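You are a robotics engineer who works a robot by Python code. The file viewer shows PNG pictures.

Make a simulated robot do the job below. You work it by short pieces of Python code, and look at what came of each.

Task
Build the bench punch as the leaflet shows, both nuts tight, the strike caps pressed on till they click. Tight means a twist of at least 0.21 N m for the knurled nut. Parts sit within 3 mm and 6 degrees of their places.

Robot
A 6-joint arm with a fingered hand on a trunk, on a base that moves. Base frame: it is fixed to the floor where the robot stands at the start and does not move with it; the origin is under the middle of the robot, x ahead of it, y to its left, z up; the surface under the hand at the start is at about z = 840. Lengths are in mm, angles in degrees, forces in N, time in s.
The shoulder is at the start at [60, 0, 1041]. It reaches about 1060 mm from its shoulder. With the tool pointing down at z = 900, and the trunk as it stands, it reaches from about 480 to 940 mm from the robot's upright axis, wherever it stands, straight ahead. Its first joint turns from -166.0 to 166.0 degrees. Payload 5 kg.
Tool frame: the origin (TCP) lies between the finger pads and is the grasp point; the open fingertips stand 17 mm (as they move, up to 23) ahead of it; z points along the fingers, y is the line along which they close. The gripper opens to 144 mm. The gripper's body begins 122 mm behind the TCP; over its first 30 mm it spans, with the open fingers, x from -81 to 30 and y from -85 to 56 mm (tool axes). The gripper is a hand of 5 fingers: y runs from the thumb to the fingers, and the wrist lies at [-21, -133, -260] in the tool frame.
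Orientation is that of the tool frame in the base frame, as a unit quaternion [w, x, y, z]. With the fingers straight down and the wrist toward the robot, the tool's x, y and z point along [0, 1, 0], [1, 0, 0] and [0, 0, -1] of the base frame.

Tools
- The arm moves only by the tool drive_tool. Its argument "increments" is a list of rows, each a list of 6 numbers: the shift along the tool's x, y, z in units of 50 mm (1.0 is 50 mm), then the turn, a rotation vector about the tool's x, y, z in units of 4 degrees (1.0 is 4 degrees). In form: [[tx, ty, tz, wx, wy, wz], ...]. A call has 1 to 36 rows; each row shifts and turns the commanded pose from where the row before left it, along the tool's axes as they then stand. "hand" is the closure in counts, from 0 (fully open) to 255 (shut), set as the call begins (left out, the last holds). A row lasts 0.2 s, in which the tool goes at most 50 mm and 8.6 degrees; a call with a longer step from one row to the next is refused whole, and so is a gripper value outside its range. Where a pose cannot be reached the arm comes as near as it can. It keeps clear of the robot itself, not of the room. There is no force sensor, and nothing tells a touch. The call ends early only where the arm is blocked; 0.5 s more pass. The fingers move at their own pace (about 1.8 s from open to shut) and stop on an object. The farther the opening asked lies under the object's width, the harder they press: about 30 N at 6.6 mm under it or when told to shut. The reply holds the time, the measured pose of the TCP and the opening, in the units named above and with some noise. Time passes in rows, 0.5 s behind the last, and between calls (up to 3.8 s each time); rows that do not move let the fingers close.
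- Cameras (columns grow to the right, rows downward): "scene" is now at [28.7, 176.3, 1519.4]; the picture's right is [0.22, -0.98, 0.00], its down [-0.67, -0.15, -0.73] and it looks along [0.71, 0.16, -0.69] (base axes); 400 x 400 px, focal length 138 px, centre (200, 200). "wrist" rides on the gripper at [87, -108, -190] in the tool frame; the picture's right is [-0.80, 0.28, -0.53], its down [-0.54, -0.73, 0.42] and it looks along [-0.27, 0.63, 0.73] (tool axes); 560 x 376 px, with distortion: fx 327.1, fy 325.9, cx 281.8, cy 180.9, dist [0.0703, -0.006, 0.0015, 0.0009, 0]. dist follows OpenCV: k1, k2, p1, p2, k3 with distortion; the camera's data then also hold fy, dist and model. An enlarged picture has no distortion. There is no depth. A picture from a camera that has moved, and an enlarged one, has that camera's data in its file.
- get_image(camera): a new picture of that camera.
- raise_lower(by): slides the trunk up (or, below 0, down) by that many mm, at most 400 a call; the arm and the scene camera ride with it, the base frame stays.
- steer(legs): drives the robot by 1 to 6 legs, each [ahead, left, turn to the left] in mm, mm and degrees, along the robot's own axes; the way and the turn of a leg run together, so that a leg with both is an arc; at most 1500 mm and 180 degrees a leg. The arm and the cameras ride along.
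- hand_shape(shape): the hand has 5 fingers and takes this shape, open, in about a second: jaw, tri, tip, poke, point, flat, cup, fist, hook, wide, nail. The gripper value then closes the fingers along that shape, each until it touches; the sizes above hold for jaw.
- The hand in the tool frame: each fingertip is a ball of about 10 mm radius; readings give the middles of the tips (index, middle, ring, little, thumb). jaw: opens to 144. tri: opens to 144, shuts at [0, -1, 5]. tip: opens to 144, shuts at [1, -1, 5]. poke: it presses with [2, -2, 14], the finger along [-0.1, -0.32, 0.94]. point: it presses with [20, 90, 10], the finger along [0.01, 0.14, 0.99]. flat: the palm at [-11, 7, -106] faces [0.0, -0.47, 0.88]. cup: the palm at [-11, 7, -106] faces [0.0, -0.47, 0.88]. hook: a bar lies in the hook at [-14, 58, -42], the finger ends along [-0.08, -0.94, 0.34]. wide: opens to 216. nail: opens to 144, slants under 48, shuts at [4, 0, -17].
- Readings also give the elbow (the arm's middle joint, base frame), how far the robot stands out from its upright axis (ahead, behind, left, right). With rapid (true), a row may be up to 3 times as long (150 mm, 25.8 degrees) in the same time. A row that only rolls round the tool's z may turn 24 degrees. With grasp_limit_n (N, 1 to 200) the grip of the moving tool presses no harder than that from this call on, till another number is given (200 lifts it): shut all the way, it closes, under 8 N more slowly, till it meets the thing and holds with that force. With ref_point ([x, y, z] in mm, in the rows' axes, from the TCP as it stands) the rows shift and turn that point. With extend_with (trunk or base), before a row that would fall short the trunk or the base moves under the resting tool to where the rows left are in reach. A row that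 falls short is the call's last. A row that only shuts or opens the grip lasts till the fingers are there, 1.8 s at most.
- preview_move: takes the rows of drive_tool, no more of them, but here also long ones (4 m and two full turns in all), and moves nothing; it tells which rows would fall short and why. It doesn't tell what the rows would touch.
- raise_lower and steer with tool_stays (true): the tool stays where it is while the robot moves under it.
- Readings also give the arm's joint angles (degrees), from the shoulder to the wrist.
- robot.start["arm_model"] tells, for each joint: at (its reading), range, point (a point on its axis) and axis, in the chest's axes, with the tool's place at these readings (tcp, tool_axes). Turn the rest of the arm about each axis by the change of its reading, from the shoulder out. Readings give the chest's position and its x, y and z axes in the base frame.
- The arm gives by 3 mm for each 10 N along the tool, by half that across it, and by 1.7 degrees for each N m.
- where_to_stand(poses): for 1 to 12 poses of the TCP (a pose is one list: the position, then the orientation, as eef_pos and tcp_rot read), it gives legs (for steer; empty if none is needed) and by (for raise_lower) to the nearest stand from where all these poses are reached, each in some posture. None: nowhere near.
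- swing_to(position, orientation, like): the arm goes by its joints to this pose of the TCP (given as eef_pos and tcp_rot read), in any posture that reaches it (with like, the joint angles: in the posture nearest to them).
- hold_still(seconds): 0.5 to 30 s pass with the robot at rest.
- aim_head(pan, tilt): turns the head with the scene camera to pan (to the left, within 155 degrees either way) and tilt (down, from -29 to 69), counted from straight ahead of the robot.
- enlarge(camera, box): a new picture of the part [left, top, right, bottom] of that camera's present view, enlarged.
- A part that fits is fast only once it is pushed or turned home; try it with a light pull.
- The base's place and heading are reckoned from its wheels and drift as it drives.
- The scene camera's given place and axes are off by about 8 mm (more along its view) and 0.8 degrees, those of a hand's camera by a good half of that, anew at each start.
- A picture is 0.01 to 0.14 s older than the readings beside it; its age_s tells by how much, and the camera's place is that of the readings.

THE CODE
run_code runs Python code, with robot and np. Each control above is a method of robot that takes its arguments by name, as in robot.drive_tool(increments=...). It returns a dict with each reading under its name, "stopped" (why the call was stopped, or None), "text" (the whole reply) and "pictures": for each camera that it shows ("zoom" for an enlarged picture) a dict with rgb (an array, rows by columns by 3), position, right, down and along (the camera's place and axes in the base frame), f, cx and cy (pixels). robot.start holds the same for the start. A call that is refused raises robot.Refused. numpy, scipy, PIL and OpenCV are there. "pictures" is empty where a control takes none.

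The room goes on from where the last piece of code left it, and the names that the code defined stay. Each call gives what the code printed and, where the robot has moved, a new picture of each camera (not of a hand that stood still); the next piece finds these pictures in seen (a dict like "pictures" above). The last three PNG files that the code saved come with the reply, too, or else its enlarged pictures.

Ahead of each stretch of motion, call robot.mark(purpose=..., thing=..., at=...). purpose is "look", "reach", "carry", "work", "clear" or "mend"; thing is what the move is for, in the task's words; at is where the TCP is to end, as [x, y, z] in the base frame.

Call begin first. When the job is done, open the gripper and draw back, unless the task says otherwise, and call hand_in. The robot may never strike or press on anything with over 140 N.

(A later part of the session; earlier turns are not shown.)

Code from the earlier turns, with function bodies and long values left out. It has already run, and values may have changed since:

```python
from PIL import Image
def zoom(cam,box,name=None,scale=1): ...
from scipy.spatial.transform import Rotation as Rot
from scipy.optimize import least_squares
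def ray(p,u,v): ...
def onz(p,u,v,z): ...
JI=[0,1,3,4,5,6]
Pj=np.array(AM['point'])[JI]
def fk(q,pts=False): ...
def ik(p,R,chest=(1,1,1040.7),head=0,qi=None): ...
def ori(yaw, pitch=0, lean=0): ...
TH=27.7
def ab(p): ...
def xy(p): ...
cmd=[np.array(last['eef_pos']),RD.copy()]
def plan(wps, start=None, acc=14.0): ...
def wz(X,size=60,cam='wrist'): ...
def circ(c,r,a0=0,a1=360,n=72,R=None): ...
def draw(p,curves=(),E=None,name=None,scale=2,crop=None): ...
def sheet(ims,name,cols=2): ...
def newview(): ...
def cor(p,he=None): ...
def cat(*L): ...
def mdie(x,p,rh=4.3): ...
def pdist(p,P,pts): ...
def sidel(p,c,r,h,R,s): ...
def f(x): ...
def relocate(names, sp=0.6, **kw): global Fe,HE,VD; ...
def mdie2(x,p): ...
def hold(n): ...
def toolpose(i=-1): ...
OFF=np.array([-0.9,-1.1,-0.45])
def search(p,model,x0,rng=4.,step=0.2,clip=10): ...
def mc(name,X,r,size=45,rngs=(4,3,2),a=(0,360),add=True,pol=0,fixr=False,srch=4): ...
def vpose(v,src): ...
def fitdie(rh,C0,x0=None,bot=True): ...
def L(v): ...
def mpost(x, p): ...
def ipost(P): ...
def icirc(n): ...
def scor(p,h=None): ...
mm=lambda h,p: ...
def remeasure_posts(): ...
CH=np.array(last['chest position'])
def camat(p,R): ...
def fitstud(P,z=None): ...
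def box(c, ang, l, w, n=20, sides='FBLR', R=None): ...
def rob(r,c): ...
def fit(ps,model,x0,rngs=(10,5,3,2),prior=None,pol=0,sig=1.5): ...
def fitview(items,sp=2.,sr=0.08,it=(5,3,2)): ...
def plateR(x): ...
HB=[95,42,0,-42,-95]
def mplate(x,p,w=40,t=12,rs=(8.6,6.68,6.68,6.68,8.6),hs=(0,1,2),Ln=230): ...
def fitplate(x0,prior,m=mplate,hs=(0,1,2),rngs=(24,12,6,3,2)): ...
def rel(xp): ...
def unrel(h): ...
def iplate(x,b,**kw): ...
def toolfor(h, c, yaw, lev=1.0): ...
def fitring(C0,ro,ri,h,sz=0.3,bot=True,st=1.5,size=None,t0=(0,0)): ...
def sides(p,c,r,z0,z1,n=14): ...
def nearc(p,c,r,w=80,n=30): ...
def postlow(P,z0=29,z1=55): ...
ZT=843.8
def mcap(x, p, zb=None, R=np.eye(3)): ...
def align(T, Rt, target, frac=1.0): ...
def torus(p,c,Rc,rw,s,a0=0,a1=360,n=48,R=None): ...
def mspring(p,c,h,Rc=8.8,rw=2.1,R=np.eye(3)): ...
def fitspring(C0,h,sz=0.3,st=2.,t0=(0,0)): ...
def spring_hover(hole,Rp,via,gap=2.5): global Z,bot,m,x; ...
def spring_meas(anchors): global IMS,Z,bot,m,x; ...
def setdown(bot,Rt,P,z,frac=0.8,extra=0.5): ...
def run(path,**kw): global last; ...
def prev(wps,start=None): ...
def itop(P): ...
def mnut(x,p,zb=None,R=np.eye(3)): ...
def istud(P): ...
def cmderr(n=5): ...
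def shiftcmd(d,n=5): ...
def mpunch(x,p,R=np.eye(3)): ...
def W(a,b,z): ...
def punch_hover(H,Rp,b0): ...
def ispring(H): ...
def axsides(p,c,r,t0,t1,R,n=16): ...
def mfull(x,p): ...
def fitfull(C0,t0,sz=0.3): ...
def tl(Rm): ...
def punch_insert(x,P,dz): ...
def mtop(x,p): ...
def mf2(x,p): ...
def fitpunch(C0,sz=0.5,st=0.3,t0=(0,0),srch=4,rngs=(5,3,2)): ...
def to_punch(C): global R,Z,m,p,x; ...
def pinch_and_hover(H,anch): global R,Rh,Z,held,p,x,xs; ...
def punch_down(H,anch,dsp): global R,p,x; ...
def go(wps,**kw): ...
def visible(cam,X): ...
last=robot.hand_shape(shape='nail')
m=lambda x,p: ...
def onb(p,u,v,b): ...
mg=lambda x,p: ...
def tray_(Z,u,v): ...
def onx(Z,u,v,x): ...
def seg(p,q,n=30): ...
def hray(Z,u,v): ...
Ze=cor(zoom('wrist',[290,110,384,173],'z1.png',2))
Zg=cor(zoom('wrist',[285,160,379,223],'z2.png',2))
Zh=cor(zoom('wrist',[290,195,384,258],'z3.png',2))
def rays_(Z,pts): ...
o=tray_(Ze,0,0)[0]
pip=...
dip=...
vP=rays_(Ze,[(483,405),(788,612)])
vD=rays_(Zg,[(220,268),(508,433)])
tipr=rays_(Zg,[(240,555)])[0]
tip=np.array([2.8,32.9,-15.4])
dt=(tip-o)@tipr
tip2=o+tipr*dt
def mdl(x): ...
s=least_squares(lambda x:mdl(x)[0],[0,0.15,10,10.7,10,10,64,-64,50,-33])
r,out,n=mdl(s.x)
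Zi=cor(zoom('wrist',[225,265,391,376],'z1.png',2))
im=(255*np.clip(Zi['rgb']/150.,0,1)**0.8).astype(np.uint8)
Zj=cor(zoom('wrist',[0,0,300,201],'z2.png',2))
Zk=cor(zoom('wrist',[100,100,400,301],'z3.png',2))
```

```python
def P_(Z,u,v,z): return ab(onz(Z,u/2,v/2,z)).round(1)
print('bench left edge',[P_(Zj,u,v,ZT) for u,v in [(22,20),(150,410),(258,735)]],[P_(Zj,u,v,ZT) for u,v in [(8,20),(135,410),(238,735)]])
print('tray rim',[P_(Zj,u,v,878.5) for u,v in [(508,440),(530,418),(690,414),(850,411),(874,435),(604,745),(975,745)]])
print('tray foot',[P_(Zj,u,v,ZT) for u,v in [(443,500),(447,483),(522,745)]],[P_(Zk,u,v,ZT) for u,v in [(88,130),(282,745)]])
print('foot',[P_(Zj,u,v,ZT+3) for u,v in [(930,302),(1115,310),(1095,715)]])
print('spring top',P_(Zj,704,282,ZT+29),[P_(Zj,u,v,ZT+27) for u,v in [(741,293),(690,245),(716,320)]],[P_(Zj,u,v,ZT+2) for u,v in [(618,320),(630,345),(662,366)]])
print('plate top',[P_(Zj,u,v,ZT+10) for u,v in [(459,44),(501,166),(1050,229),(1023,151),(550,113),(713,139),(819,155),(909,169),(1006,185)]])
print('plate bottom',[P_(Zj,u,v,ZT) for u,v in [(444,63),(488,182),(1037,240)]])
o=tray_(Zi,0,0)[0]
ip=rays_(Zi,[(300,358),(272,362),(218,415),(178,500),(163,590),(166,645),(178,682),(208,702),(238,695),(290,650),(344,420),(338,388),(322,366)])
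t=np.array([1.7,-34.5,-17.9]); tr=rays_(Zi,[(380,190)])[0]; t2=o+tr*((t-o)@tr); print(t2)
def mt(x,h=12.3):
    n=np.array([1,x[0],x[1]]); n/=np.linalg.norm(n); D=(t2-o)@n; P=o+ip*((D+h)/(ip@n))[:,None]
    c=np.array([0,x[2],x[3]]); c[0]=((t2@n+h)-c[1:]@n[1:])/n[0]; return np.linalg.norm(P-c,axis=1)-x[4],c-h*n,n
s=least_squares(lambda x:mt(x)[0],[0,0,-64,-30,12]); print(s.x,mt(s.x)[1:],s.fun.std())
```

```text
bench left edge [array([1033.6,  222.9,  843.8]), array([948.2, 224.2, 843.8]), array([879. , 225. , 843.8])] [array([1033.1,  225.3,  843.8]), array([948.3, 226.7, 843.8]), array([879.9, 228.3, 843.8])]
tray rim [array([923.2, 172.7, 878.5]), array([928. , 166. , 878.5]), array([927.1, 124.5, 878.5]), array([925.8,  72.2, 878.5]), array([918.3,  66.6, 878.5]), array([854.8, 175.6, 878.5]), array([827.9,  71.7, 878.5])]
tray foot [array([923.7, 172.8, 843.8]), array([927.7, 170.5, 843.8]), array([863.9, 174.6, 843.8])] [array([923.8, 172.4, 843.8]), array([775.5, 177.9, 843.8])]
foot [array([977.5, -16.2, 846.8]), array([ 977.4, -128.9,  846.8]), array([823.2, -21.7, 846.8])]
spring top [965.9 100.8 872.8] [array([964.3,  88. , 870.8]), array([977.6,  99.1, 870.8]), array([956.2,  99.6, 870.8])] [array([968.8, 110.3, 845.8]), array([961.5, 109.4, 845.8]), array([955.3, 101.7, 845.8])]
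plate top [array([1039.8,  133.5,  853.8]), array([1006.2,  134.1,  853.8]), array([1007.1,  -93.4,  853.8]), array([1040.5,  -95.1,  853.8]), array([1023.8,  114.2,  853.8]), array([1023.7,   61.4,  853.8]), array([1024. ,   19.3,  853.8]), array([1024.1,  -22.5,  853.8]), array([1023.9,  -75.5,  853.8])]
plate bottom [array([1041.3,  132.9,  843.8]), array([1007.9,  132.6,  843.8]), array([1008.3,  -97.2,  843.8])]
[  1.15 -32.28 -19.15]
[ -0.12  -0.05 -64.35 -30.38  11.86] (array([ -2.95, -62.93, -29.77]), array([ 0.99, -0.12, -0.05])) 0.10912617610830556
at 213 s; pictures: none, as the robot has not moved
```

```python
def caps_(p,q,r,r2=None,step=5):
    p,q=np.array(p,float),np.array(q,float); n=max(1,int(np.linalg.norm(q-p)/step)); r2=r if r2 is None else r2
    return [np.r_[p+(q-p)*t,r+(r2-r)*t] for t in np.linspace(0,1,n+1)]
MCP=np.array([15,38,-104.])
def twolink(A,B,l1,l2,side):
    d=B-A; D=min(np.linalg.norm(d),l1+l2-1e-3); u=d/np.linalg.norm(d); s=(D*D+l1*l1-l2*l2)/(2*D); h=np.sqrt(max(l1*l1-s*s,0))
    v=np.array([0,side,0.])-u*u[1]*side; v/=np.linalg.norm(v); return A+u*s+v*h
def handmodel(shape,w):
    S=[];N=[]
    def add(n,l): S.extend(l); N.extend([n]*len(l))
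    if shape=='nail' and w<=48:
        t=np.array([2.5,w/2+11.1,-16.]); D=t+[-1.5,21.5,-13]; tt=np.array([1.7,-w/2-12.7,-18.]); IP=tt+[-4.5,-28.5,-12]
    elif shape=='point':
        t=np.array([20,88.6,0.]); D=t+[0,-5,-24.5]; tt=np.array([0,-20,-28.]); IP=np.array([0,-48,-40.])
    else:
        t=np.array([1+8*w/144,w/2+10.5,5.]); k=w/144; D=t+[0,7-14*k,-24]; tt=np.array([0,-w/2-10.5,4.]); IP=tt+[-3,-18+22*k,-25-5*k]
    PIP=twolink(MCP,D,56.5,36.2,1)
    add('itip',[np.r_[t,9.5]]); add('index',caps_(t,D,9.5,10.5)[2:]+caps_(D,PIP,11,12.5)+caps_(PIP,MCP,12.5,15))
    TM=np.array([3,-58,-72.]) if w<100 else np.array([3,-62,-68.])
    add('ttip',[np.r_[tt,10]]); add('thumb',caps_(tt,IP,10,12)[2:]+caps_(IP,TM,14,16)+caps_(TM,[8,-45,-125],20,26))
    for x,dz,dy in ((-14,0,0),(-37,-8,-3),(-57,-19,-8)):
        add('curl',caps_([x,46+dy,-46+dz],[x,7+dy,-46+dz],12)+caps_([x,7+dy,-46+dz],[x+2,-6+dy,-67+dz],11)+caps_([x,46+dy,-46+dz],[x-3,42+dy,-104],12.5))
    for x in (12,-10,-35,-60):
        add('palm',caps_([x,34,-115],[-21+(x+21)*0.8,-45,-155],22,28,8))
    add('wrist',caps_([-21,-60,-165],[-21,-133,-260],42,50,10)+[np.array([-21,-133,-260,58.])])
    add('cam',[np.array([87,-108,-190,24.])]+caps_([87,-108,-190],[0,-95,-205],16,16,10))
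    return np.array(S),np.array(N)
def sdbox(P,lo,hi):
    lo,hi=np.array(lo,float),np.array(hi,float); q=np.abs(P-(lo+hi)/2)-(hi-lo)/2
    return np.linalg.norm(np.maximum(q,0),axis=1)+np.minimum(q.max(1),0)
def sdcyl(P,c,r,top):
    q=np.c_[np.linalg.norm(P[:,:2]-c,axis=1)-r,P[:,2]-top]; return np.linalg.norm(np.maximum(q,0),axis=1)+np.minimum(q.max(1),0)
def sdpoly(P,poly,b0,b1):
    Q=P[:,[0,2]]; poly=np.array(poly,float); d=np.full(len(Q),1e9); ins=np.ones(len(Q),bool)
    for i in range(len(poly)):
        A,B=poly[i],poly[(i+1)%len(poly)]; e=B-A; t=np.clip((Q-A)@e/(e@e),0,1); d=np.minimum(d,np.linalg.norm(Q-A-t[:,None]*e,axis=1)); ins&=(e[0]*(Q[:,1]-A[1])-e[1]*(Q[:,0]-A[0]))>=0
    q=np.c_[np.where(ins,-d,d),np.abs(P[:,1]-(b0+b1)/2)-abs(b1-b0)/2]; return np.linalg.norm(np.maximum(q,0),axis=1)+np.minimum(q.max(1),0)
OB={'wall':lambda P:1063-P[:,0],'side':lambda P:P[:,1]+583,'bench':lambda P:sdbox(P,(468,-531,810),(1061,224,ZT)),
    'tray':lambda P:sdbox(np.c_[P[:,0]+0.033*(P[:,1]-173)*-1*0,P[:,1]+0.033*(P[:,0]-928),P[:,2]],(770,65,800),(928.5,173,878.5)),
    'spr1':lambda P:sdcyl(P,(966,100.5),11.2,ZT+29),'spr2':lambda P:sdcyl(P,(1018.5,-185),11.2,ZT+29),
    'board':lambda P:sdpoly(P,[(789,843),(795,843),(938,1104),(933,1107)],-15,-435),
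    'wedge':lambda P:sdpoly(P,[(795,843),(968,843),(917,1019),(895,1025)],-97,-351),
    'foot':lambda P:sdbox(P,(790,-435,800),(977.5,-16,ZT+3))}
Rab=Rot.from_euler('z',-TH,degrees=True).as_matrix()
def clear(p,R,hm,q=None,chest=None,head=0,obs=None):
    S,N=hm; P=(p+S[:,:3]@R.T)@Rab.T; r=S[:,3]; N=list(N)
    if q is not None:
        J=fk(q,True)[2]@Rot.from_euler('z',head,degrees=True).as_matrix().T+(CH if chest is None else chest)
        A=np.array(caps_(J[4],J[3],48,56,25)+caps_(J[3],J[2],60,72,25)); P=np.r_[P,A[:,:3]@Rab.T]; r=np.r_[r,A[:,3]]; N+=['arm']*len(A)
    out={}
    for k,f_ in OB.items():
        if obs and k not in obs: continue
        d=f_(P)-r; i=d.argmin(); out[k]=(round(float(d[i]),1),str(N[i]))
    return out
def show(c,lim=25): return {k:v for k,v in c.items() if v[0]<lim}
print(JI,Pj,CH,ab(CH))
HO=handmodel('nail',144); HN=handmodel('nail',41)
tipO=np.array([9,82.5,5.])
qc=np.array(last['joint angles'])[JI]
for g,pi,le in [(-20,-14,0),(-20,-14,12),(-30,-14,0),(-30,-14,10),(-10,-14,15),(0,-14,20)]:
    print('---',g,pi,le)
    for (a,b,dg) in [(1024,19.3,0),(1005,110,8),(976.5,208,12)]:
        R=ori(TH+g+dg,pi,le); p=W(a,b,ZT+17.4)-R@tipO; q,e=ik(p,R,CH,qi=qc); print(q.round(),round(e,1),show(clear(p,R,HO,q)))
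R=ori(TH+12,2,0); p=W(976.5,208,ZT+8.5)-R@[2,0,-17]; q,e=ik(p,R,CH,qi=qc); print(q.round(),e,show(clear(p,R,HN,q)))
```

```text
[0, 1, 3, 4, 5, 6] [[  59.7   -0.5 -171.4]
 [  59.6   -0.6    0.3]
 [  -6.8  -14.9  349.6]
 [ 125.3   13.2  372.8]
 [ 396.2   70.9  339.6]
 [ 438.3   71.   283.7]] [101.6  54.6 950.8] [115.34   1.11 950.8 ]
--- -20 -14 0
[-33.  52.  40. -33.  81.   5.] 0.0 {'bench': (7.9, 'itip'), 'tray': (13.6, 'ttip'), 'board': (-12.6, 'palm')}
[-39.  48.  45. -32.  77.   4.] 0.0 {'bench': (7.9, 'itip'), 'tray': (13.6, 'ttip'), 'spr1': (18.5, 'index')}
[-47.  47.  47. -33.  77.   8.] 0.0 {'bench': (7.9, 'itip')}
--- -20 -14 12
[-38.  67.  12. -54. 103.  -6.] 4.7 {'wall': (23.8, 'palm'), 'bench': (7.9, 'itip'), 'tray': (14.6, 'ttip'), 'board': (20.8, 'palm')}
[-44.  60.  25. -50.  96.  -2.] 0.0 {'bench': (7.9, 'itip'), 'tray': (14.6, 'ttip'), 'spr1': (19.4, 'itip')}
[-51.  59.  26. -51.  97.   0.] 0.0 {'bench': (7.9, 'itip')}
--- -30 -14 0
[-35.  55.  34. -40.  87.  14.] 0.0 {'bench': (7.9, 'itip'), 'tray': (13.6, 'ttip'), 'board': (-1.7, 'palm')}
[-41.  51.  41. -38.  83.  14.] 0.0 {'bench': (7.9, 'itip'), 'tray': (13.6, 'ttip'), 'spr1': (18.6, 'index')}
[-49.  50.  43. -39.  83.  18.] 0.0 {'bench': (7.9, 'itip')}
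--- -30 -14 10
[-38.  67.  12. -56. 106.   4.] 13.6 {'wall': (20.0, 'palm'), 'bench': (7.9, 'itip'), 'tray': (14.5, 'ttip')}
[-44.  67.  12. -55. 106.   1.] 4.9 {'bench': (7.9, 'itip'), 'tray': (14.5, 'ttip'), 'spr1': (19.4, 'itip')}
[-52.  67.  12. -57. 108.   3.] 4.7 {'bench': (7.9, 'itip')}
--- -10 -14 15
[-37.  61.  24. -49.  94. -10.] 0.0 {'bench': (7.9, 'itip'), 'tray': (20.5, 'ttip'), 'board': (16.7, 'palm')}
[-43.  54.  35. -46.  87.  -8.] 0.0 {'bench': (7.9, 'itip'), 'tray': (14.5, 'ttip'), 'spr1': (19.4, 'itip')}
[-51.  54.  36. -48.  88.  -5.] 0.0 {'bench': (7.9, 'itip')}
--- 0 -14 20
[-38.  55.  35. -48.  84. -14.] 0.0 {'bench': (7.9, 'itip'), 'board': (18.7, 'palm')}
[-44.  51.  43. -46.  79. -13.] 0.0 {'bench': (7.9, 'itip'), 'tray': (14.2, 'ttip'), 'spr1': (19.1, 'index')}
[-51.  50.  43. -48.  81. -10.] 0.0 {'bench': (7.9, 'itip'), 'tray': (14.5, 'ttip')}
[-43.  49.  55. -14.  43.  -6.] 9.496651281384331e-12 {'wall': (6.3, 'index'), 'bench': (-1.7, 'ttip'), 'tray': (3.0, 'thumb')}
at 213 s; pictures: none, as the robot has not moved
```

```python
def pathclear(path,hms,lim=25,q=None,chest=None,head=0,skip=()):
    q=np.array(last['joint angles'])[JI] if q is None else q; best={}; emax=0
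    for i,(p,R) in enumerate(path):
        q,e=ik(p+OFF,R,CH if chest is None else chest,head,qi=q); emax=max(emax,e)
        for hm in hms:
            for k,v in clear(p+OFF,R,hm,q,chest,head).items():
                if k not in skip and (k not in best or v[0]<best[k][0]): best[k]=(v[0],v[1],i)
    print('rows',len(path),'ik err',round(emax,1),'q end',q.round(),{k:v for k,v in best.items() if v[0]<lim})
Rd=ori(TH,-14,20); ph=W(1023.9,19.3,ZT+10+6+16)-Rd@tipO-OFF
print(ab(ph))
wps=[(W(905,85,935),ori(TH-8,-12,20),40,40),(ph,Rd,20)]
pathclear(plan(wps),[HO,handmodel('nail',44)]); print(prev(wps))
```

```text
[946.37  19.88 902.64]
rows 12 ik err 0.0 q end [-38.  55.  32. -49.  87. -17.] {'wall': (20.6, 'index', 11), 'bench': (22.5, 'itip', 11), 'board': (15.6, 'palm', 11)}
every row is in reach
fingertips at the last pose, as now bent (base frame): [[858.0, 478.0, 912.0], [832.0, 471.0, 972.0], [839.0, 456.0, 990.0], [845.0, 446.0, 1005.0], [798.0, 453.0, 928.0]]
at 213 s; pictures: scene, wrist
```

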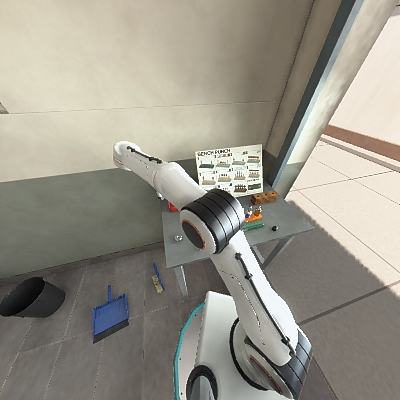

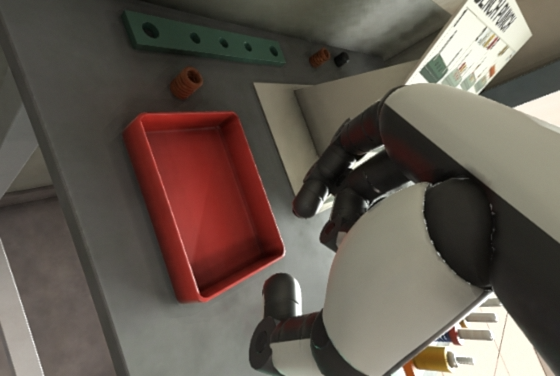

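```python
robot.mark(purpose='reach',thing='green top plate (fingertip into its middle hole, to slide it clear of the wall)',at=L(ph))
go(wps,hand=0); newview(); print(last['text'])
Z=wz(W(1024,19,ZT+10),120); Image.fromarray(Z['rgb']).resize((1120,750),Image.LANCZOS).save('z1.png')
```

```text
t 216.1 pos [828.7 457.8 905. ] meas-cmd [0.03 0.28 2.36] rot [-0.21 -0.04  0.21] w 130.3 stop None
view 72 cam in tool [  86.97 -109.08 -188.78] drot [0.12 0.06 0.12]
time_s: 216.1
eef_pos: [828.7, 457.8, 905.0]
tcp_rot: [0.087, 0.522, 0.826, -0.193]
width: 130.3
shape: nail
fingertips: [[-0.2, 80.5, 4.3], [-12.3, -6.3, -67.3], [-35.2, -9.7, -77.7], [-50.8, -11.7, -87.7], [-0.8, -83.3, 2.5]]
joint angles: [-37.6, 55.3, 0.0, 31.7, -48.7, 87.1, -17.2]
elbow: [413.7, 245.6, 1122.0]
joints allow a turn about the tool's z of: [30.0, -20.0]
trunk travel left (down, up): [-360.0, 230.0]
robot x, y, heading: [100.8, 53.4, -0.2]
stands out: [815.0, 319.0, 535.0, 319.0]
chest position: [101.9, 56.1, 951.4]
chest axes: [[1.0, -0.0004, -0.0015], [0.0004, 1.0, -0.0018], [0.0015, 0.0018, 1.0]]
head pan, tilt: [12.5, 43.2]
at 217 s; pictures: scene, wrist, z1.png
```

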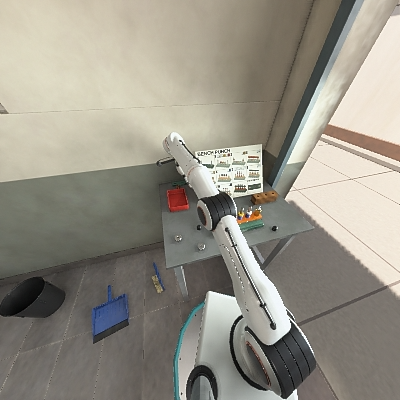

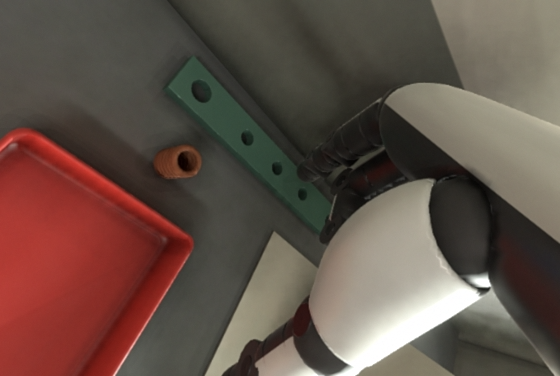

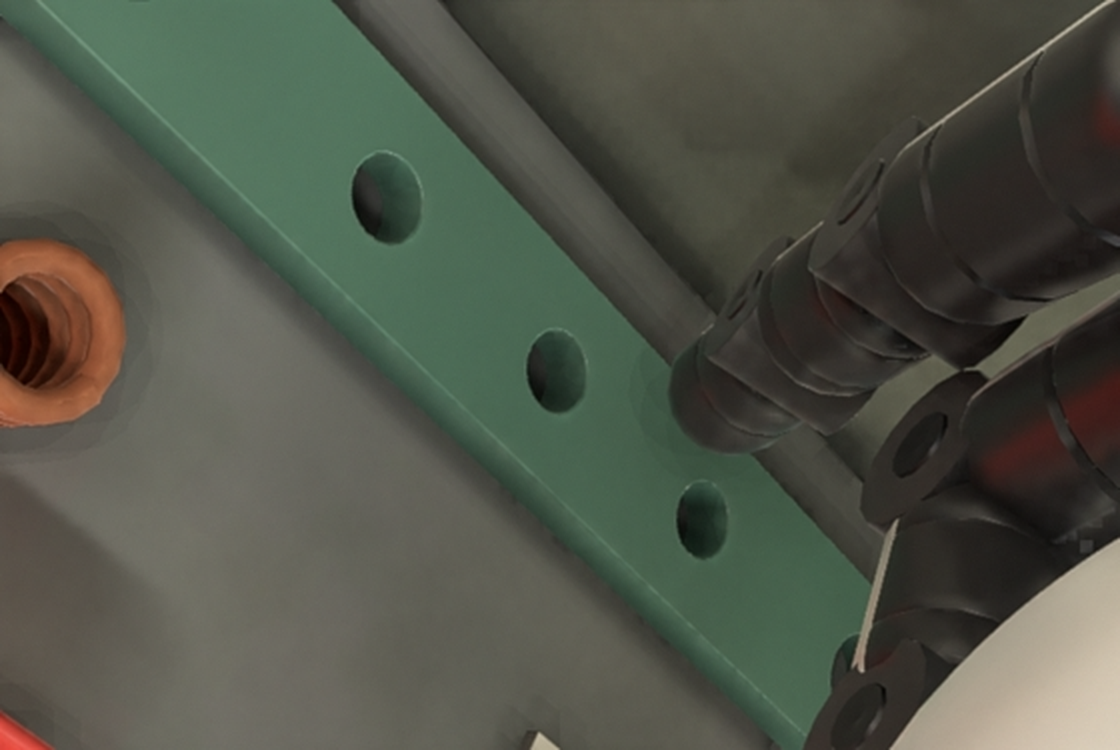

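```python
print(HB)
def mgp(x,p,hs=(0,1,2,3),w=34,t=10,lo=-60):
    Rp=plateR(x); c=x[:3]; rs=(8.6,6.68,6.68,6.68,8.6)
    Ls=[circ(c+HB[k]*Rp[:,1],rs[k],n=50,R=Rp) for k in hs]
    ln=115-lo; c2=c+Rp[:,1]*(115+lo)/2; c3=c+Rp[:,1]*60
    return cat(*Ls,box(c2,0,ln,w,n=30,sides='F',R=Rp),box(c3,0,110,w,n=20,sides='BL',R=Rp),box(c2-t*Rp[:,2],0,ln,w,n=30,sides='F',R=Rp))
x0=np.r_[W(1023.9,19.3,ZT+10),TH,0,0]
Zs_=[wz(W(1024,b,ZT+10),60) for b in (100,20)]
xG,i=fit(Zs_,mgp,x0,rngs=(24,12,6,3,2),prior=[5,5,3,2,.3,.3]); print(xG,ab(xG[:3]),i['inl'],i['n'],i['med'])
p,R=toolpose(); print('tool',ab(p),p-cmd[0]-OFF); tipO=np.array(last['fingertips'][0]); T=p+R@tipO; print('tip',ab(T))
def ballc(Z,T,r):
    d=T-Z['position']; d/=np.linalg.norm(d); u=np.cross(d,[0,0,1.]); u/=np.linalg.norm(u); v=np.cross(d,u); a=np.linspace(0,2*np.pi,60); return T+r*(np.cos(a)[:,None]*u+np.sin(a)[:,None]*v)
sheet([draw(Z,[mgp(xG,Z),ballc(Z,T,9.5)],scale=2) for Z in Zs_],'a.png',1)
Zs2=scor(zoom('scene',[145,125,215,195],'b.png',2.5))
```

```text
[95, 42, 0, -42, -95]
[899.01 493.56 851.62  27.81  -0.18   0.21] [1025.41   19.1   851.62] 336 900 0.34136163994294955
tool [945.63  19.71 903.32] [0.33 0.6  1.13]
tip [1022.72   11.85  881.1 ]
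at 221 s; pictures: a.png, b.png
```

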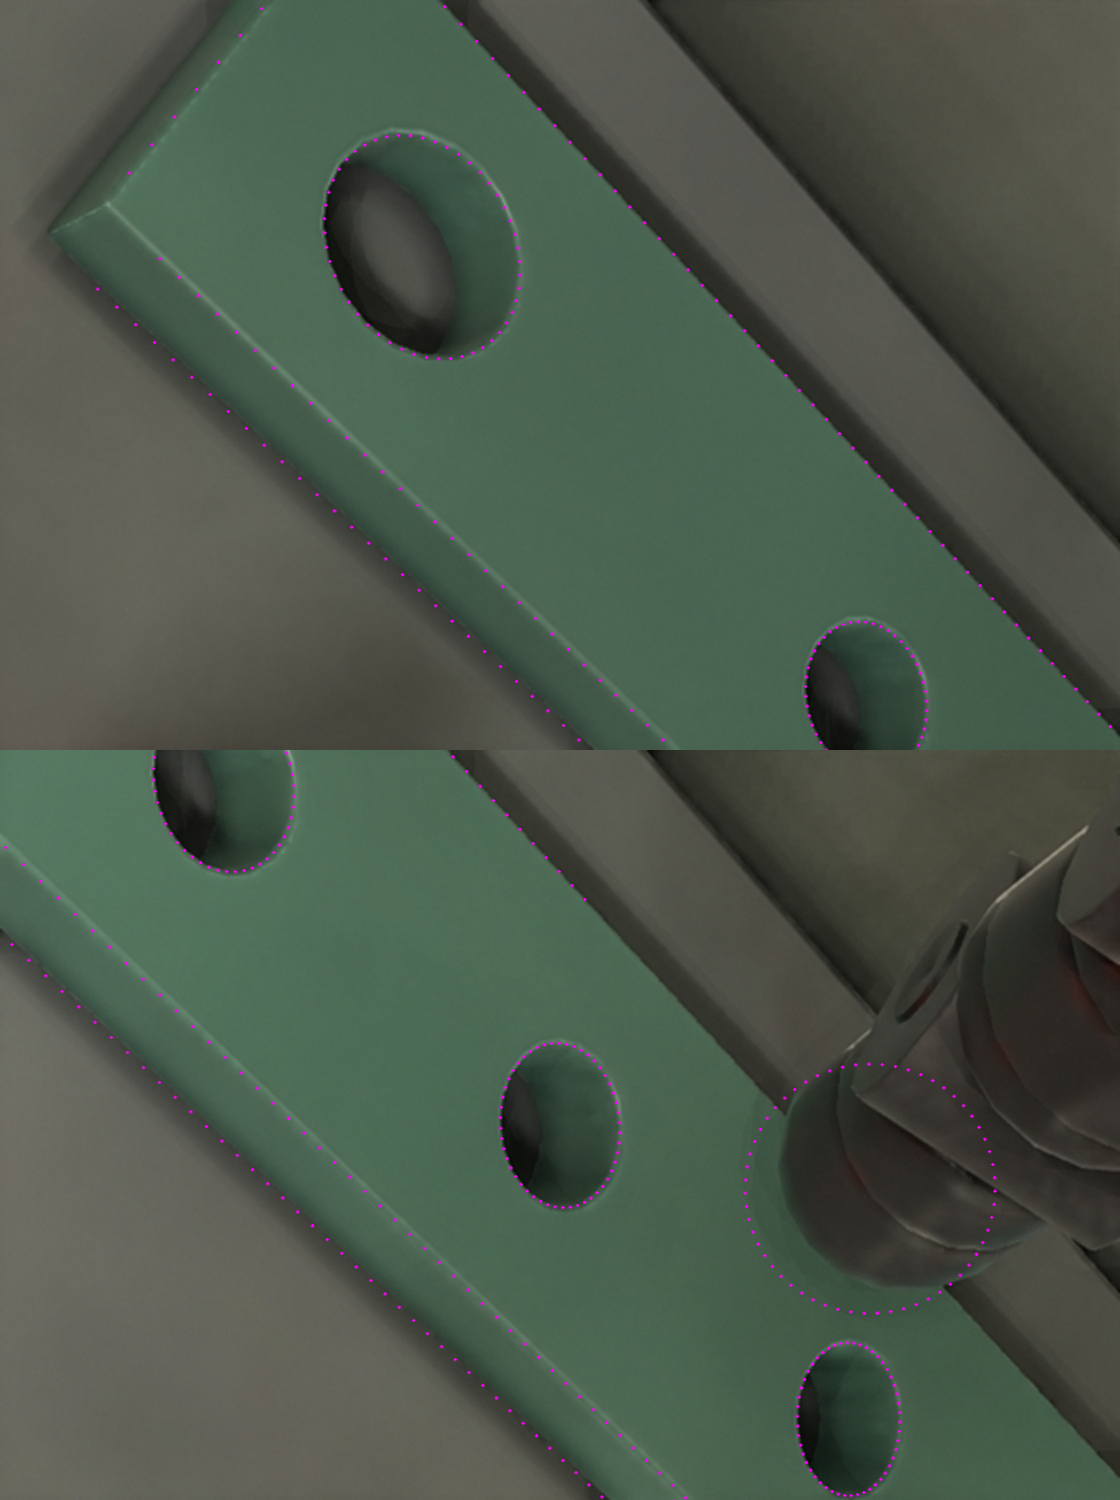

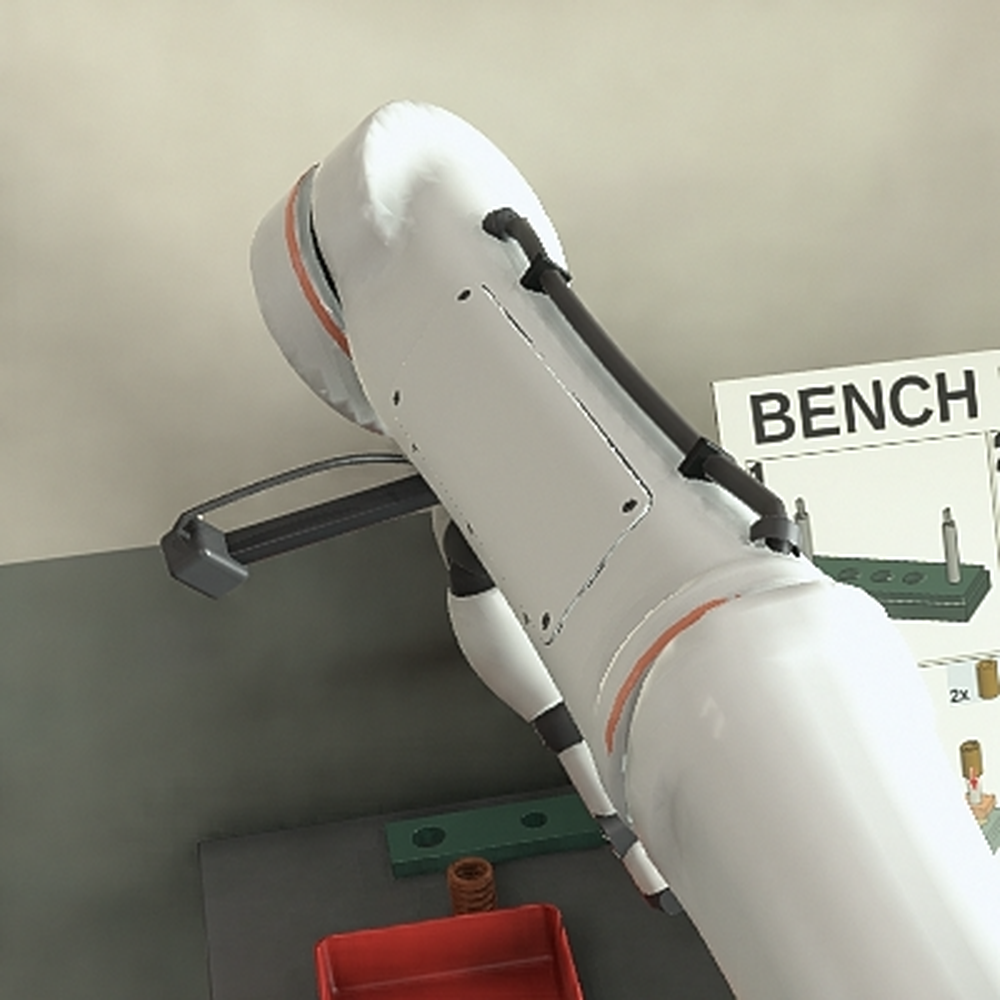

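```python
tipO=np.array([-1.5,81.5,2.9]); p,R=toolpose(); T=p+R@tipO; d=xG[:3]+[0,0,5.2]-T; print(d,ab(d))
pe=cmd[0]+d
robot.mark(purpose='reach',thing='green top plate (fingertip into its middle hole)',at=L(pe))
go([(pe+[0,0,9],None,10,5),(pe,None,4)]); newview(); print(last['fingertips'][0])
Zs_=[wz(W(1024,b,ZT+10),60) for b in (100,20)]
mg3=lambda x,p:mgp(x,p,hs=(0,1),lo=15)
xG2,i=fit(Zs_,mg3,xG,rngs=(24,12,6,3,2),prior=[5,5,3,2,.3,.3]); print(xG2,ab(xG2[:3]),i['inl'],i['n'],i['med'])
p,R=toolpose(); T=p+R@tipO; print('tip-hole',ab(T-xG2[:3]),p-cmd[0]-OFF)
sheet([draw(Z,[mgp(xG2,Z),ballc(Z,T,8.8)],scale=2) for Z in Zs_[1:]],'a.png',1)
```

```text
[ -2.54   7.79 -25.77] [  1.37   8.08 -25.77]
t 222.4 pos [826.  466.2 881.6] meas-cmd [-0.12  0.89  4.73] rot [ 0.06 -0.44  0.45] w 130.5 stop None
view 73 cam in tool [  86.5  -106.   -189.31] drot [-0.04  0.02 -0.07]
[-1.0, 80.0, 4.0]
[899.36 493.12 849.75  27.92  -0.06   0.04] [1025.51   18.55  849.75] 280 700 0.20599709071172845
tip-hole [0.89 0.54 8.98] [1.08 0.95 2.42]
at 223 s; pictures: scene, wrist, a.png
```

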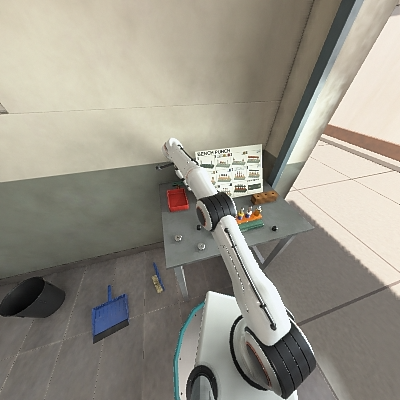

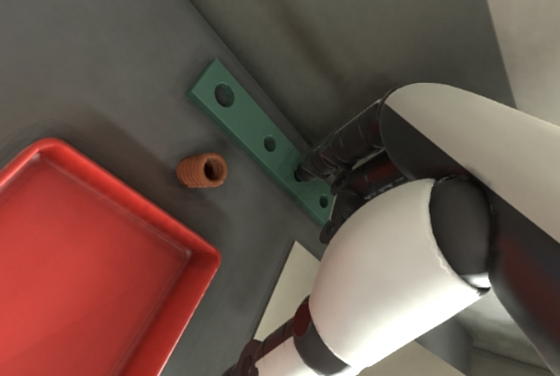

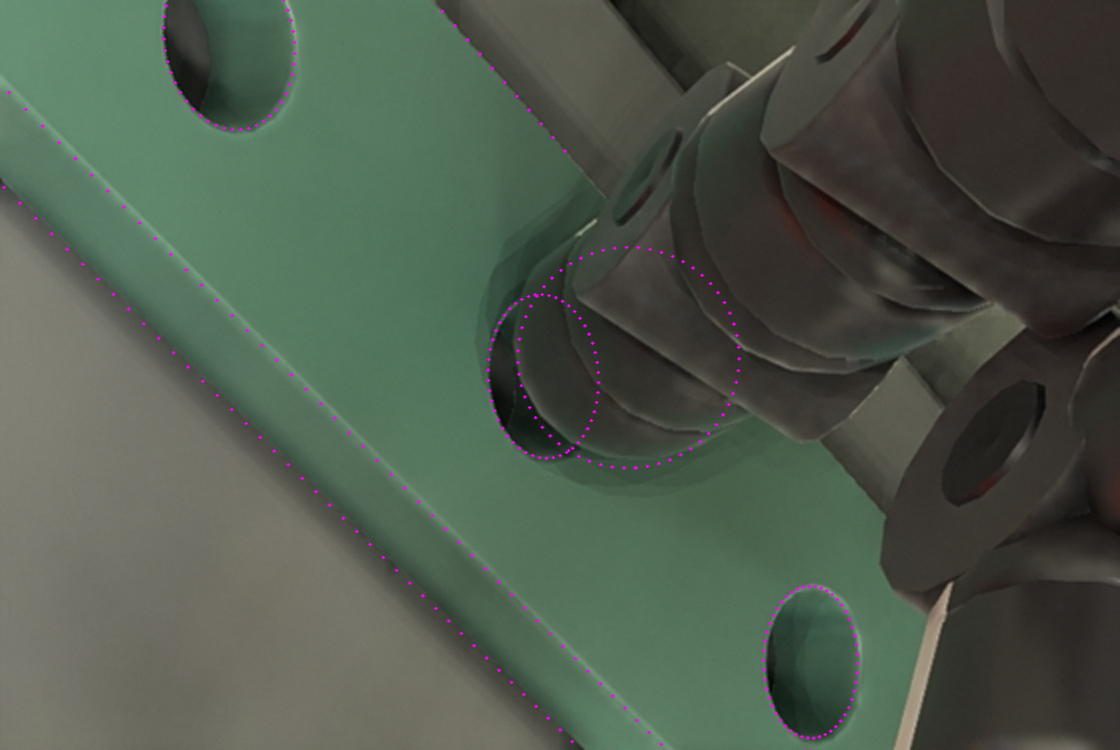

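```python
def dragpath(keys,T0,R0,v=7.,acc=2.5):
    # keys: list of (da,db,dz,dyaw) from the fingertip's commanded place T0
    K=np.array([(0,0,0,0)]+list(keys),float); s=np.r_[0,np.cumsum(np.linalg.norm(np.diff(K[:,:3],axis=0),axis=1))]
    ss=np.linspace(0,s[-1],400); vv=np.minimum(v,np.minimum(np.sqrt(1.5**2+2*acc*ss),np.sqrt(1.5**2+2*acc*(s[-1]-ss)))); t=np.r_[0,np.cumsum(np.diff(ss)*2/(vv[1:]+vv[:-1]))]
    n=int(np.ceil(t[-1])); out=[]
    for sk in np.interp(np.linspace(0,t[-1],n+1)[1:],t,ss):
        k=np.array([np.interp(sk,s,K[:,j]) for j in range(4)]); R=Rot.from_euler('z',k[3],degrees=True).as_matrix()@R0
        out.append((T0+xy(k[:3])-R@tipO,R))
    return out
T0c=cmd[0]+cmd[1]@tipO
path=dragpath([(-0.6,4,1,0.3),(-9,60,1,6)],T0c,cmd[1],v=9)
pathclear(path,[HO])
robot.mark(purpose='work',thing='green top plate (slide it out from the wall)',at=L(path[-1][0]))
run(path); newview()
def plate_now(guess,hs=(0,1),lo=15,pr=[8,8,3,6,.3,.3],rngs=(40,24,12,6,3,2)):
    Rp=plateR(guess); Zs_=[wz(guess[:3]+Rp[:,1]*b,60) for b in (85,10)]
    m_=lambda x,p:mgp(x,p,hs=hs,lo=lo); x,i=fit(Zs_,m_,guess,rngs=rngs,prior=pr); print('plate',ab(x[:3]),'phi',round(x[3]-TH,2),x[4:],i['inl'],round(i['med'],2))
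    return x,[draw(Z,[mgp(x,Z)],scale=1) for Z in Zs_]
g=xG2.copy(); g[:3]+=xy((-9,59,0)); g[3]+=4
xG3,ims=plate_now(g); sheet(ims,'a.png'); p,R=toolpose(); print('tip-hole',ab(p+R@tipO-xG3[:3]),p-cmd[0]-OFF,last['fingertips'][0])
```

```text
rows 10 ik err 0.0 q end [-42.  53.  40. -46.  80. -13.] {'bench': (-2.7, 'itip', 0), 'tray': (4.0, 'ttip', 7), 'spr1': (24.5, 'index', 9)}
t 225.7 pos [794.5 506.5 880.1] meas-cmd [ 0.87 -0.21  2.23] rot [-0.03 -0.32  0.06] w 129.9 stop None
view 74 cam in tool [  87.34 -109.79 -189.67] drot [ 0.06 -0.04  0.02]
plate [1014.22   76.34  858.77] phi 1.9 [ 0.02 -0.08] 112 0.2
tip-hole [ 2.36  2.03 -0.13] [0.57 0.32 1.42] [0.1, 80.5, 2.9]
at 226 s; pictures: scene, wrist, a.png
```

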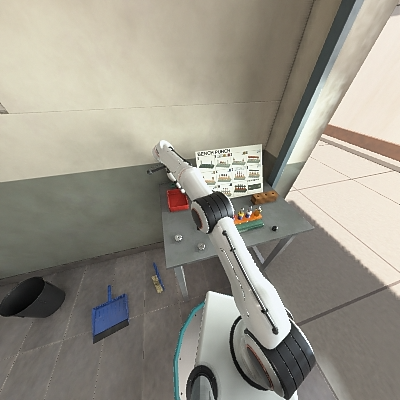

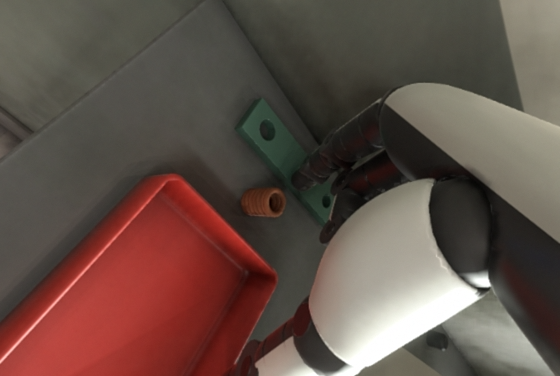

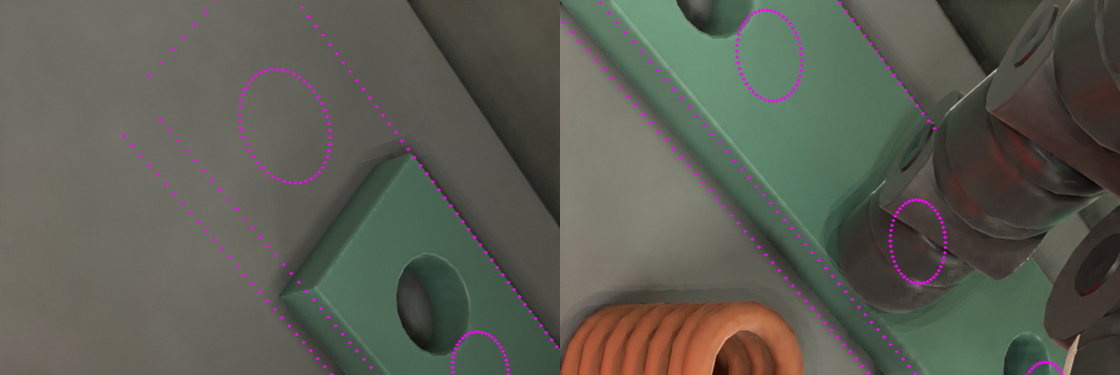

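```python
g=xG2.copy(); g[:3]=W(1021,32,852); g[3]=TH+2
xG3,ims=plate_now(g,hs=(0,2),lo=-10); p,R=toolpose(); T=p+R@tipO; Rp=plateR(xG3); print('tip in plate',Rp.T@(T-xG3[:3]),p-cmd[0]-OFF,last['fingertips'][0])
Z=wz(T,40); sheet(ims+[draw(Z,[mgp(xG3,Z),ballc(Z,T,8.8)],scale=1),Z['rgb']],'a.png')
```

```text
plate [1019.78   33.92  851.07] phi 3.52 [-0.35 -0.14] 236 0.49
tip in plate [-0.45 44.52  7.85] [0.57 0.32 1.42] [0.1, 80.5, 2.9]
at 230 s; pictures: a.png
```

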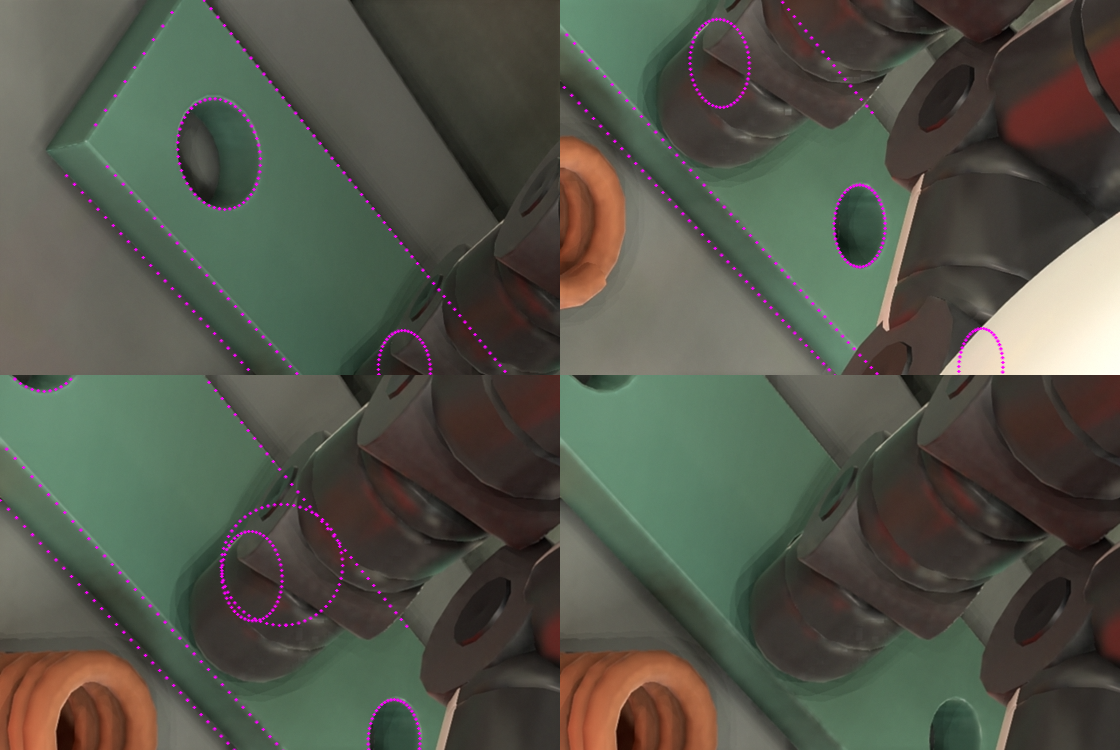

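```python
r=robot.get_image(camera='wrist'); print(r['text'][:900])
Z=wz(T,60); im=(255*np.clip(Z['rgb']/170.,0,1)**0.8).astype(np.uint8); Image.fromarray(im).resize((1120,750),Image.LANCZOS).save('z1.png')
```

```text
taken
at 233 s; pictures: z1.png
```

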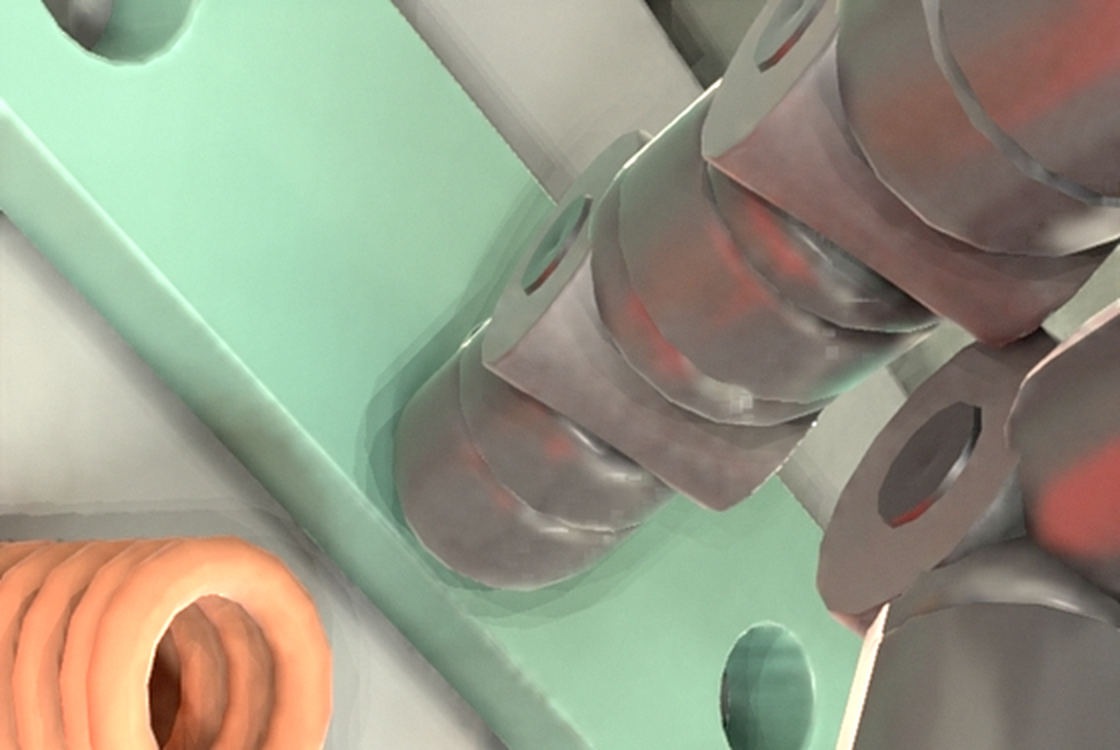

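```python
last=robot.hold_still(seconds=0.5); print(last['text'][:420]); newview()
xG3,ims=plate_now(xG3,hs=(0,2),lo=-10,rngs=(12,6,3,2)); p,R=toolpose(); T=p+R@(np.array(last['fingertips'][0])+[-1.3,1,-1.4]); Rp=plateR(xG3); print('tip in plate',Rp.T@(T-xG3[:3]),p-cmd[0]-OFF)
Z=wz(T,60); draw(Z,[mgp(xG3,Z),ballc(Z,T,8.8)],scale=2,name='a.png');None
```

```text
time_s: 235.1
eef_pos: [795.3, 505.8, 881.2]
tcp_rot: [0.098, 0.478, 0.853, -0.185]
width: 129.8
shape: nail
fingertips: [[1.0, 69.2, 6.8], [-12.3, -6.3, -67.3], [-35.2, -9.7, -77.7], [-50.8, -11.7, -87.7], [-0.8, -83.3, 2.5]]
joint angles: [-41.9, 52.2, 0.0, 40.6, -46.1, 79.2, -13.2]
elbow: [384.7, 256.6, 1137.3]
trunk travel left (down, up): [-360.0, 230.0]
robot x, y, heading: [100.9, 53.5, -0.2]
stands out: [770.
view 75 cam in tool [  88.7  -109.98 -189.74] drot [ 0.02  0.04 -0.08]
plate [1020.02   33.24  850.63] phi 3.4 [-0.76 -0.42] 252 0.49
tip in plate [-12.36  45.91   8.89] [0.59 0.17 1.83]
at 237 s; pictures: scene, wrist, a.png
```

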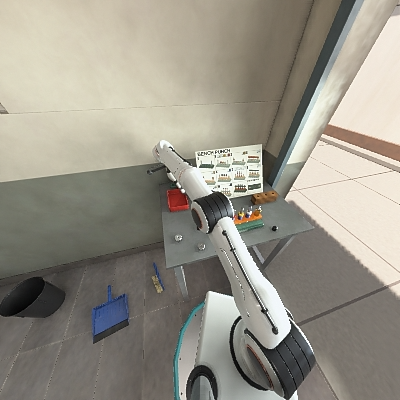

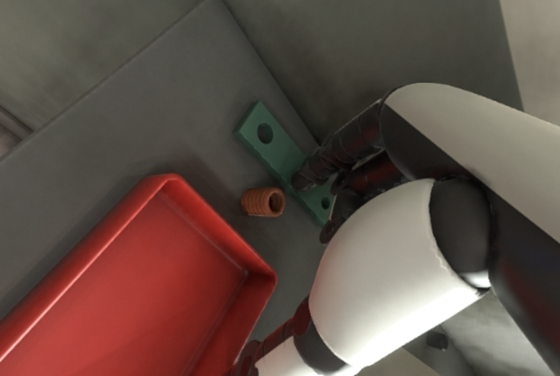

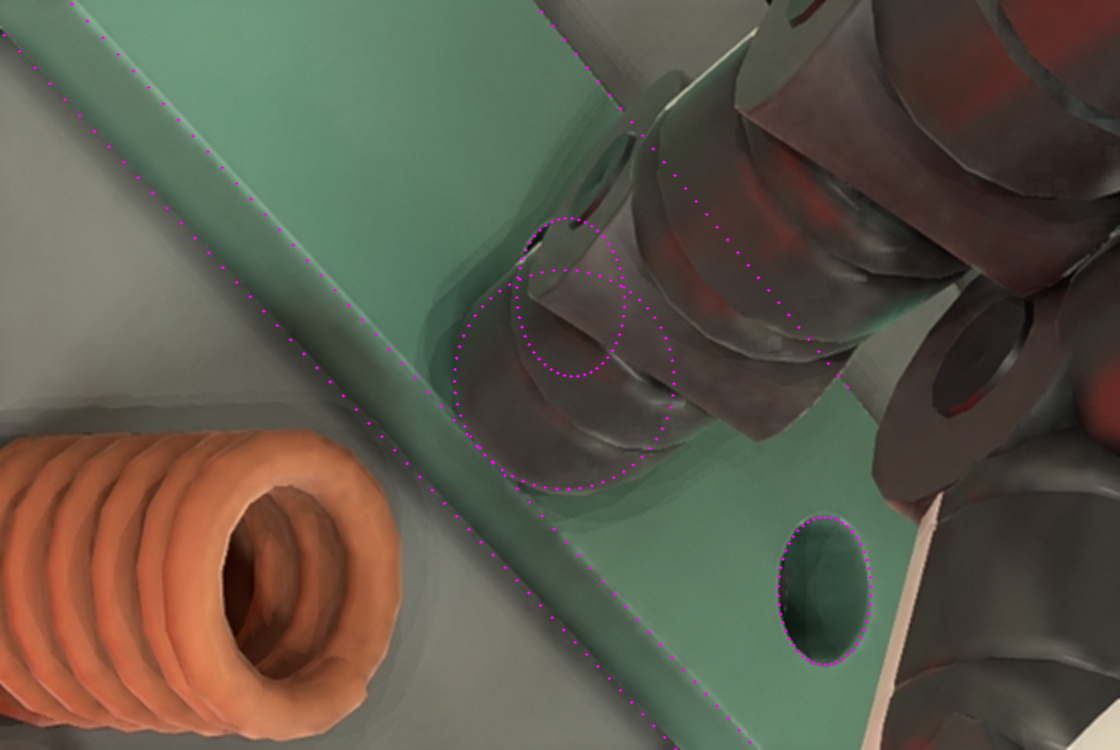

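```python
def toolray(Z,u,v,i):
    o,d=ray(Z,u/2,v/2); p,R=toolpose(i); return R.T@(o-p),R.T@d
for nm,Zq,i,pts in (('before',Zs_[1],73,[(845,28),(648,177)]),('after',Z,75,[(818,-12),(603,178)])):
    for u,v in pts:
        o,d=toolray(Zq,u,v,i); print(nm,[(o+d*(x-o[0])/d[0]).round(1) for x in (11,14,17)])
qc=np.array(last['joint angles'])[JI]
for g_,pi,le in [(-45,12,0),(-55,12,0),(-55,15,-5),(-65,12,-8),(-75,12,-15)]:
    print('---',g_,pi,le)
    for (a,b) in [(1014,128),(985,216),(1005,123),(976.5,208)]:
        R=ori(TH+g_,pi,le); p=W(a,b,ZT+15)-R@tipO; q,e=ik(p,R,CH,qi=qc); print(q.round(),round(e,1),show(clear(p,R,HO,q)))
```

```text
before [array([ 11. ,  77.5, -40.2]), array([ 14. ,  70.5, -45.9]), array([ 17. ,  63.5, -51.6])]
before [array([ 11. ,  78.5, -17. ]), array([ 14. ,  71.5, -23.6]), array([ 17. ,  64.5, -30.1])]
after [array([ 11. ,  74.7, -38.9]), array([ 14. ,  67.8, -44.6]), array([ 17. ,  60.9, -50.3])]
after [array([ 11. ,  71.5, -14.3]), array([ 14. ,  64.8, -20.9]), array([ 17. ,  58. , -27.6])]
--- -45 12 0
[-55.  56.  46. -74.  81.  64.] 0.0 {'bench': (3.7, 'itip'), 'tray': (7.8, 'curl')}
[-62.  62.  34. -77.  92.  60.] 0.0 {'bench': (3.7, 'itip')}
[-55.  53.  51. -74.  80.  66.] 0.0 {'bench': (1.7, 'thumb'), 'tray': (3.5, 'curl')}
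[-62.  58.  42. -76.  89.  64.] 0.0 {'bench': (3.7, 'itip')}
--- -55 12 0
[-56.  75.  12. -81. 104.  50.] 6.8 {'bench': (3.7, 'itip'), 'tray': (9.8, 'curl')}
[-62.  75.  12. -84. 108.  53.] 21.6 {'bench': (3.7, 'itip')}
[-56.  72.  17. -81. 103.  52.] 0.0 {'bench': (3.7, 'itip'), 'tray': (7.9, 'curl')}
[-62.  75.  12. -84. 110.  52.] 13.5 {'bench': (3.7, 'itip')}
--- -55 15 -5
[-56.  65.  31. -80.  93.  68.] 0.0 {'bench': (4.7, 'itip'), 'tray': (1.9, 'curl')}
[-63.  76.  12. -86. 106.  59.] 7.8 {'bench': (4.7, 'itip')}
[-56.  61.  39. -80.  90.  71.] 0.0 {'bench': (4.7, 'itip'), 'tray': (0.0, 'curl')}
[-63.  73.  16. -86. 106.  61.] 0.0 {'bench': (4.7, 'itip')}
--- -65 12 -8
[-56.  75.  12. -83. 105.  63.] 18.1 {'bench': (5.1, 'itip'), 'tray': (12.1, 'curl')}
[-63.  76.  12. -85. 109.  66.] 33.4 {'bench': (5.1, 'itip')}
[-56.  75.  12. -83. 107.  62.] 10.8 {'bench': (5.1, 'itip'), 'tray': (6.0, 'curl')}
[-63.  75.  12. -86. 111.  65.] 25.2 {'bench': (5.1, 'itip')}
--- -75 12 -15
[-57.  76.  12. -85. 107.  76.] 33.4 {'bench': (6.4, 'itip'), 'tray': (7.5, 'curl')}
[-63.  76.  12. -87. 110.  78.] 49.2 {'bench': (6.4, 'itip')}
[-57.  76.  12. -86. 108.  75.] 26.1 {'bench': (6.4, 'itip'), 'tray': (6.2, 'curl')}
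[-63.  76.  12. -87. 112.  77.] 41.0 {'bench': (6.4, 'itip')}
at 237 s; pictures: none, as the robot has not moved
```

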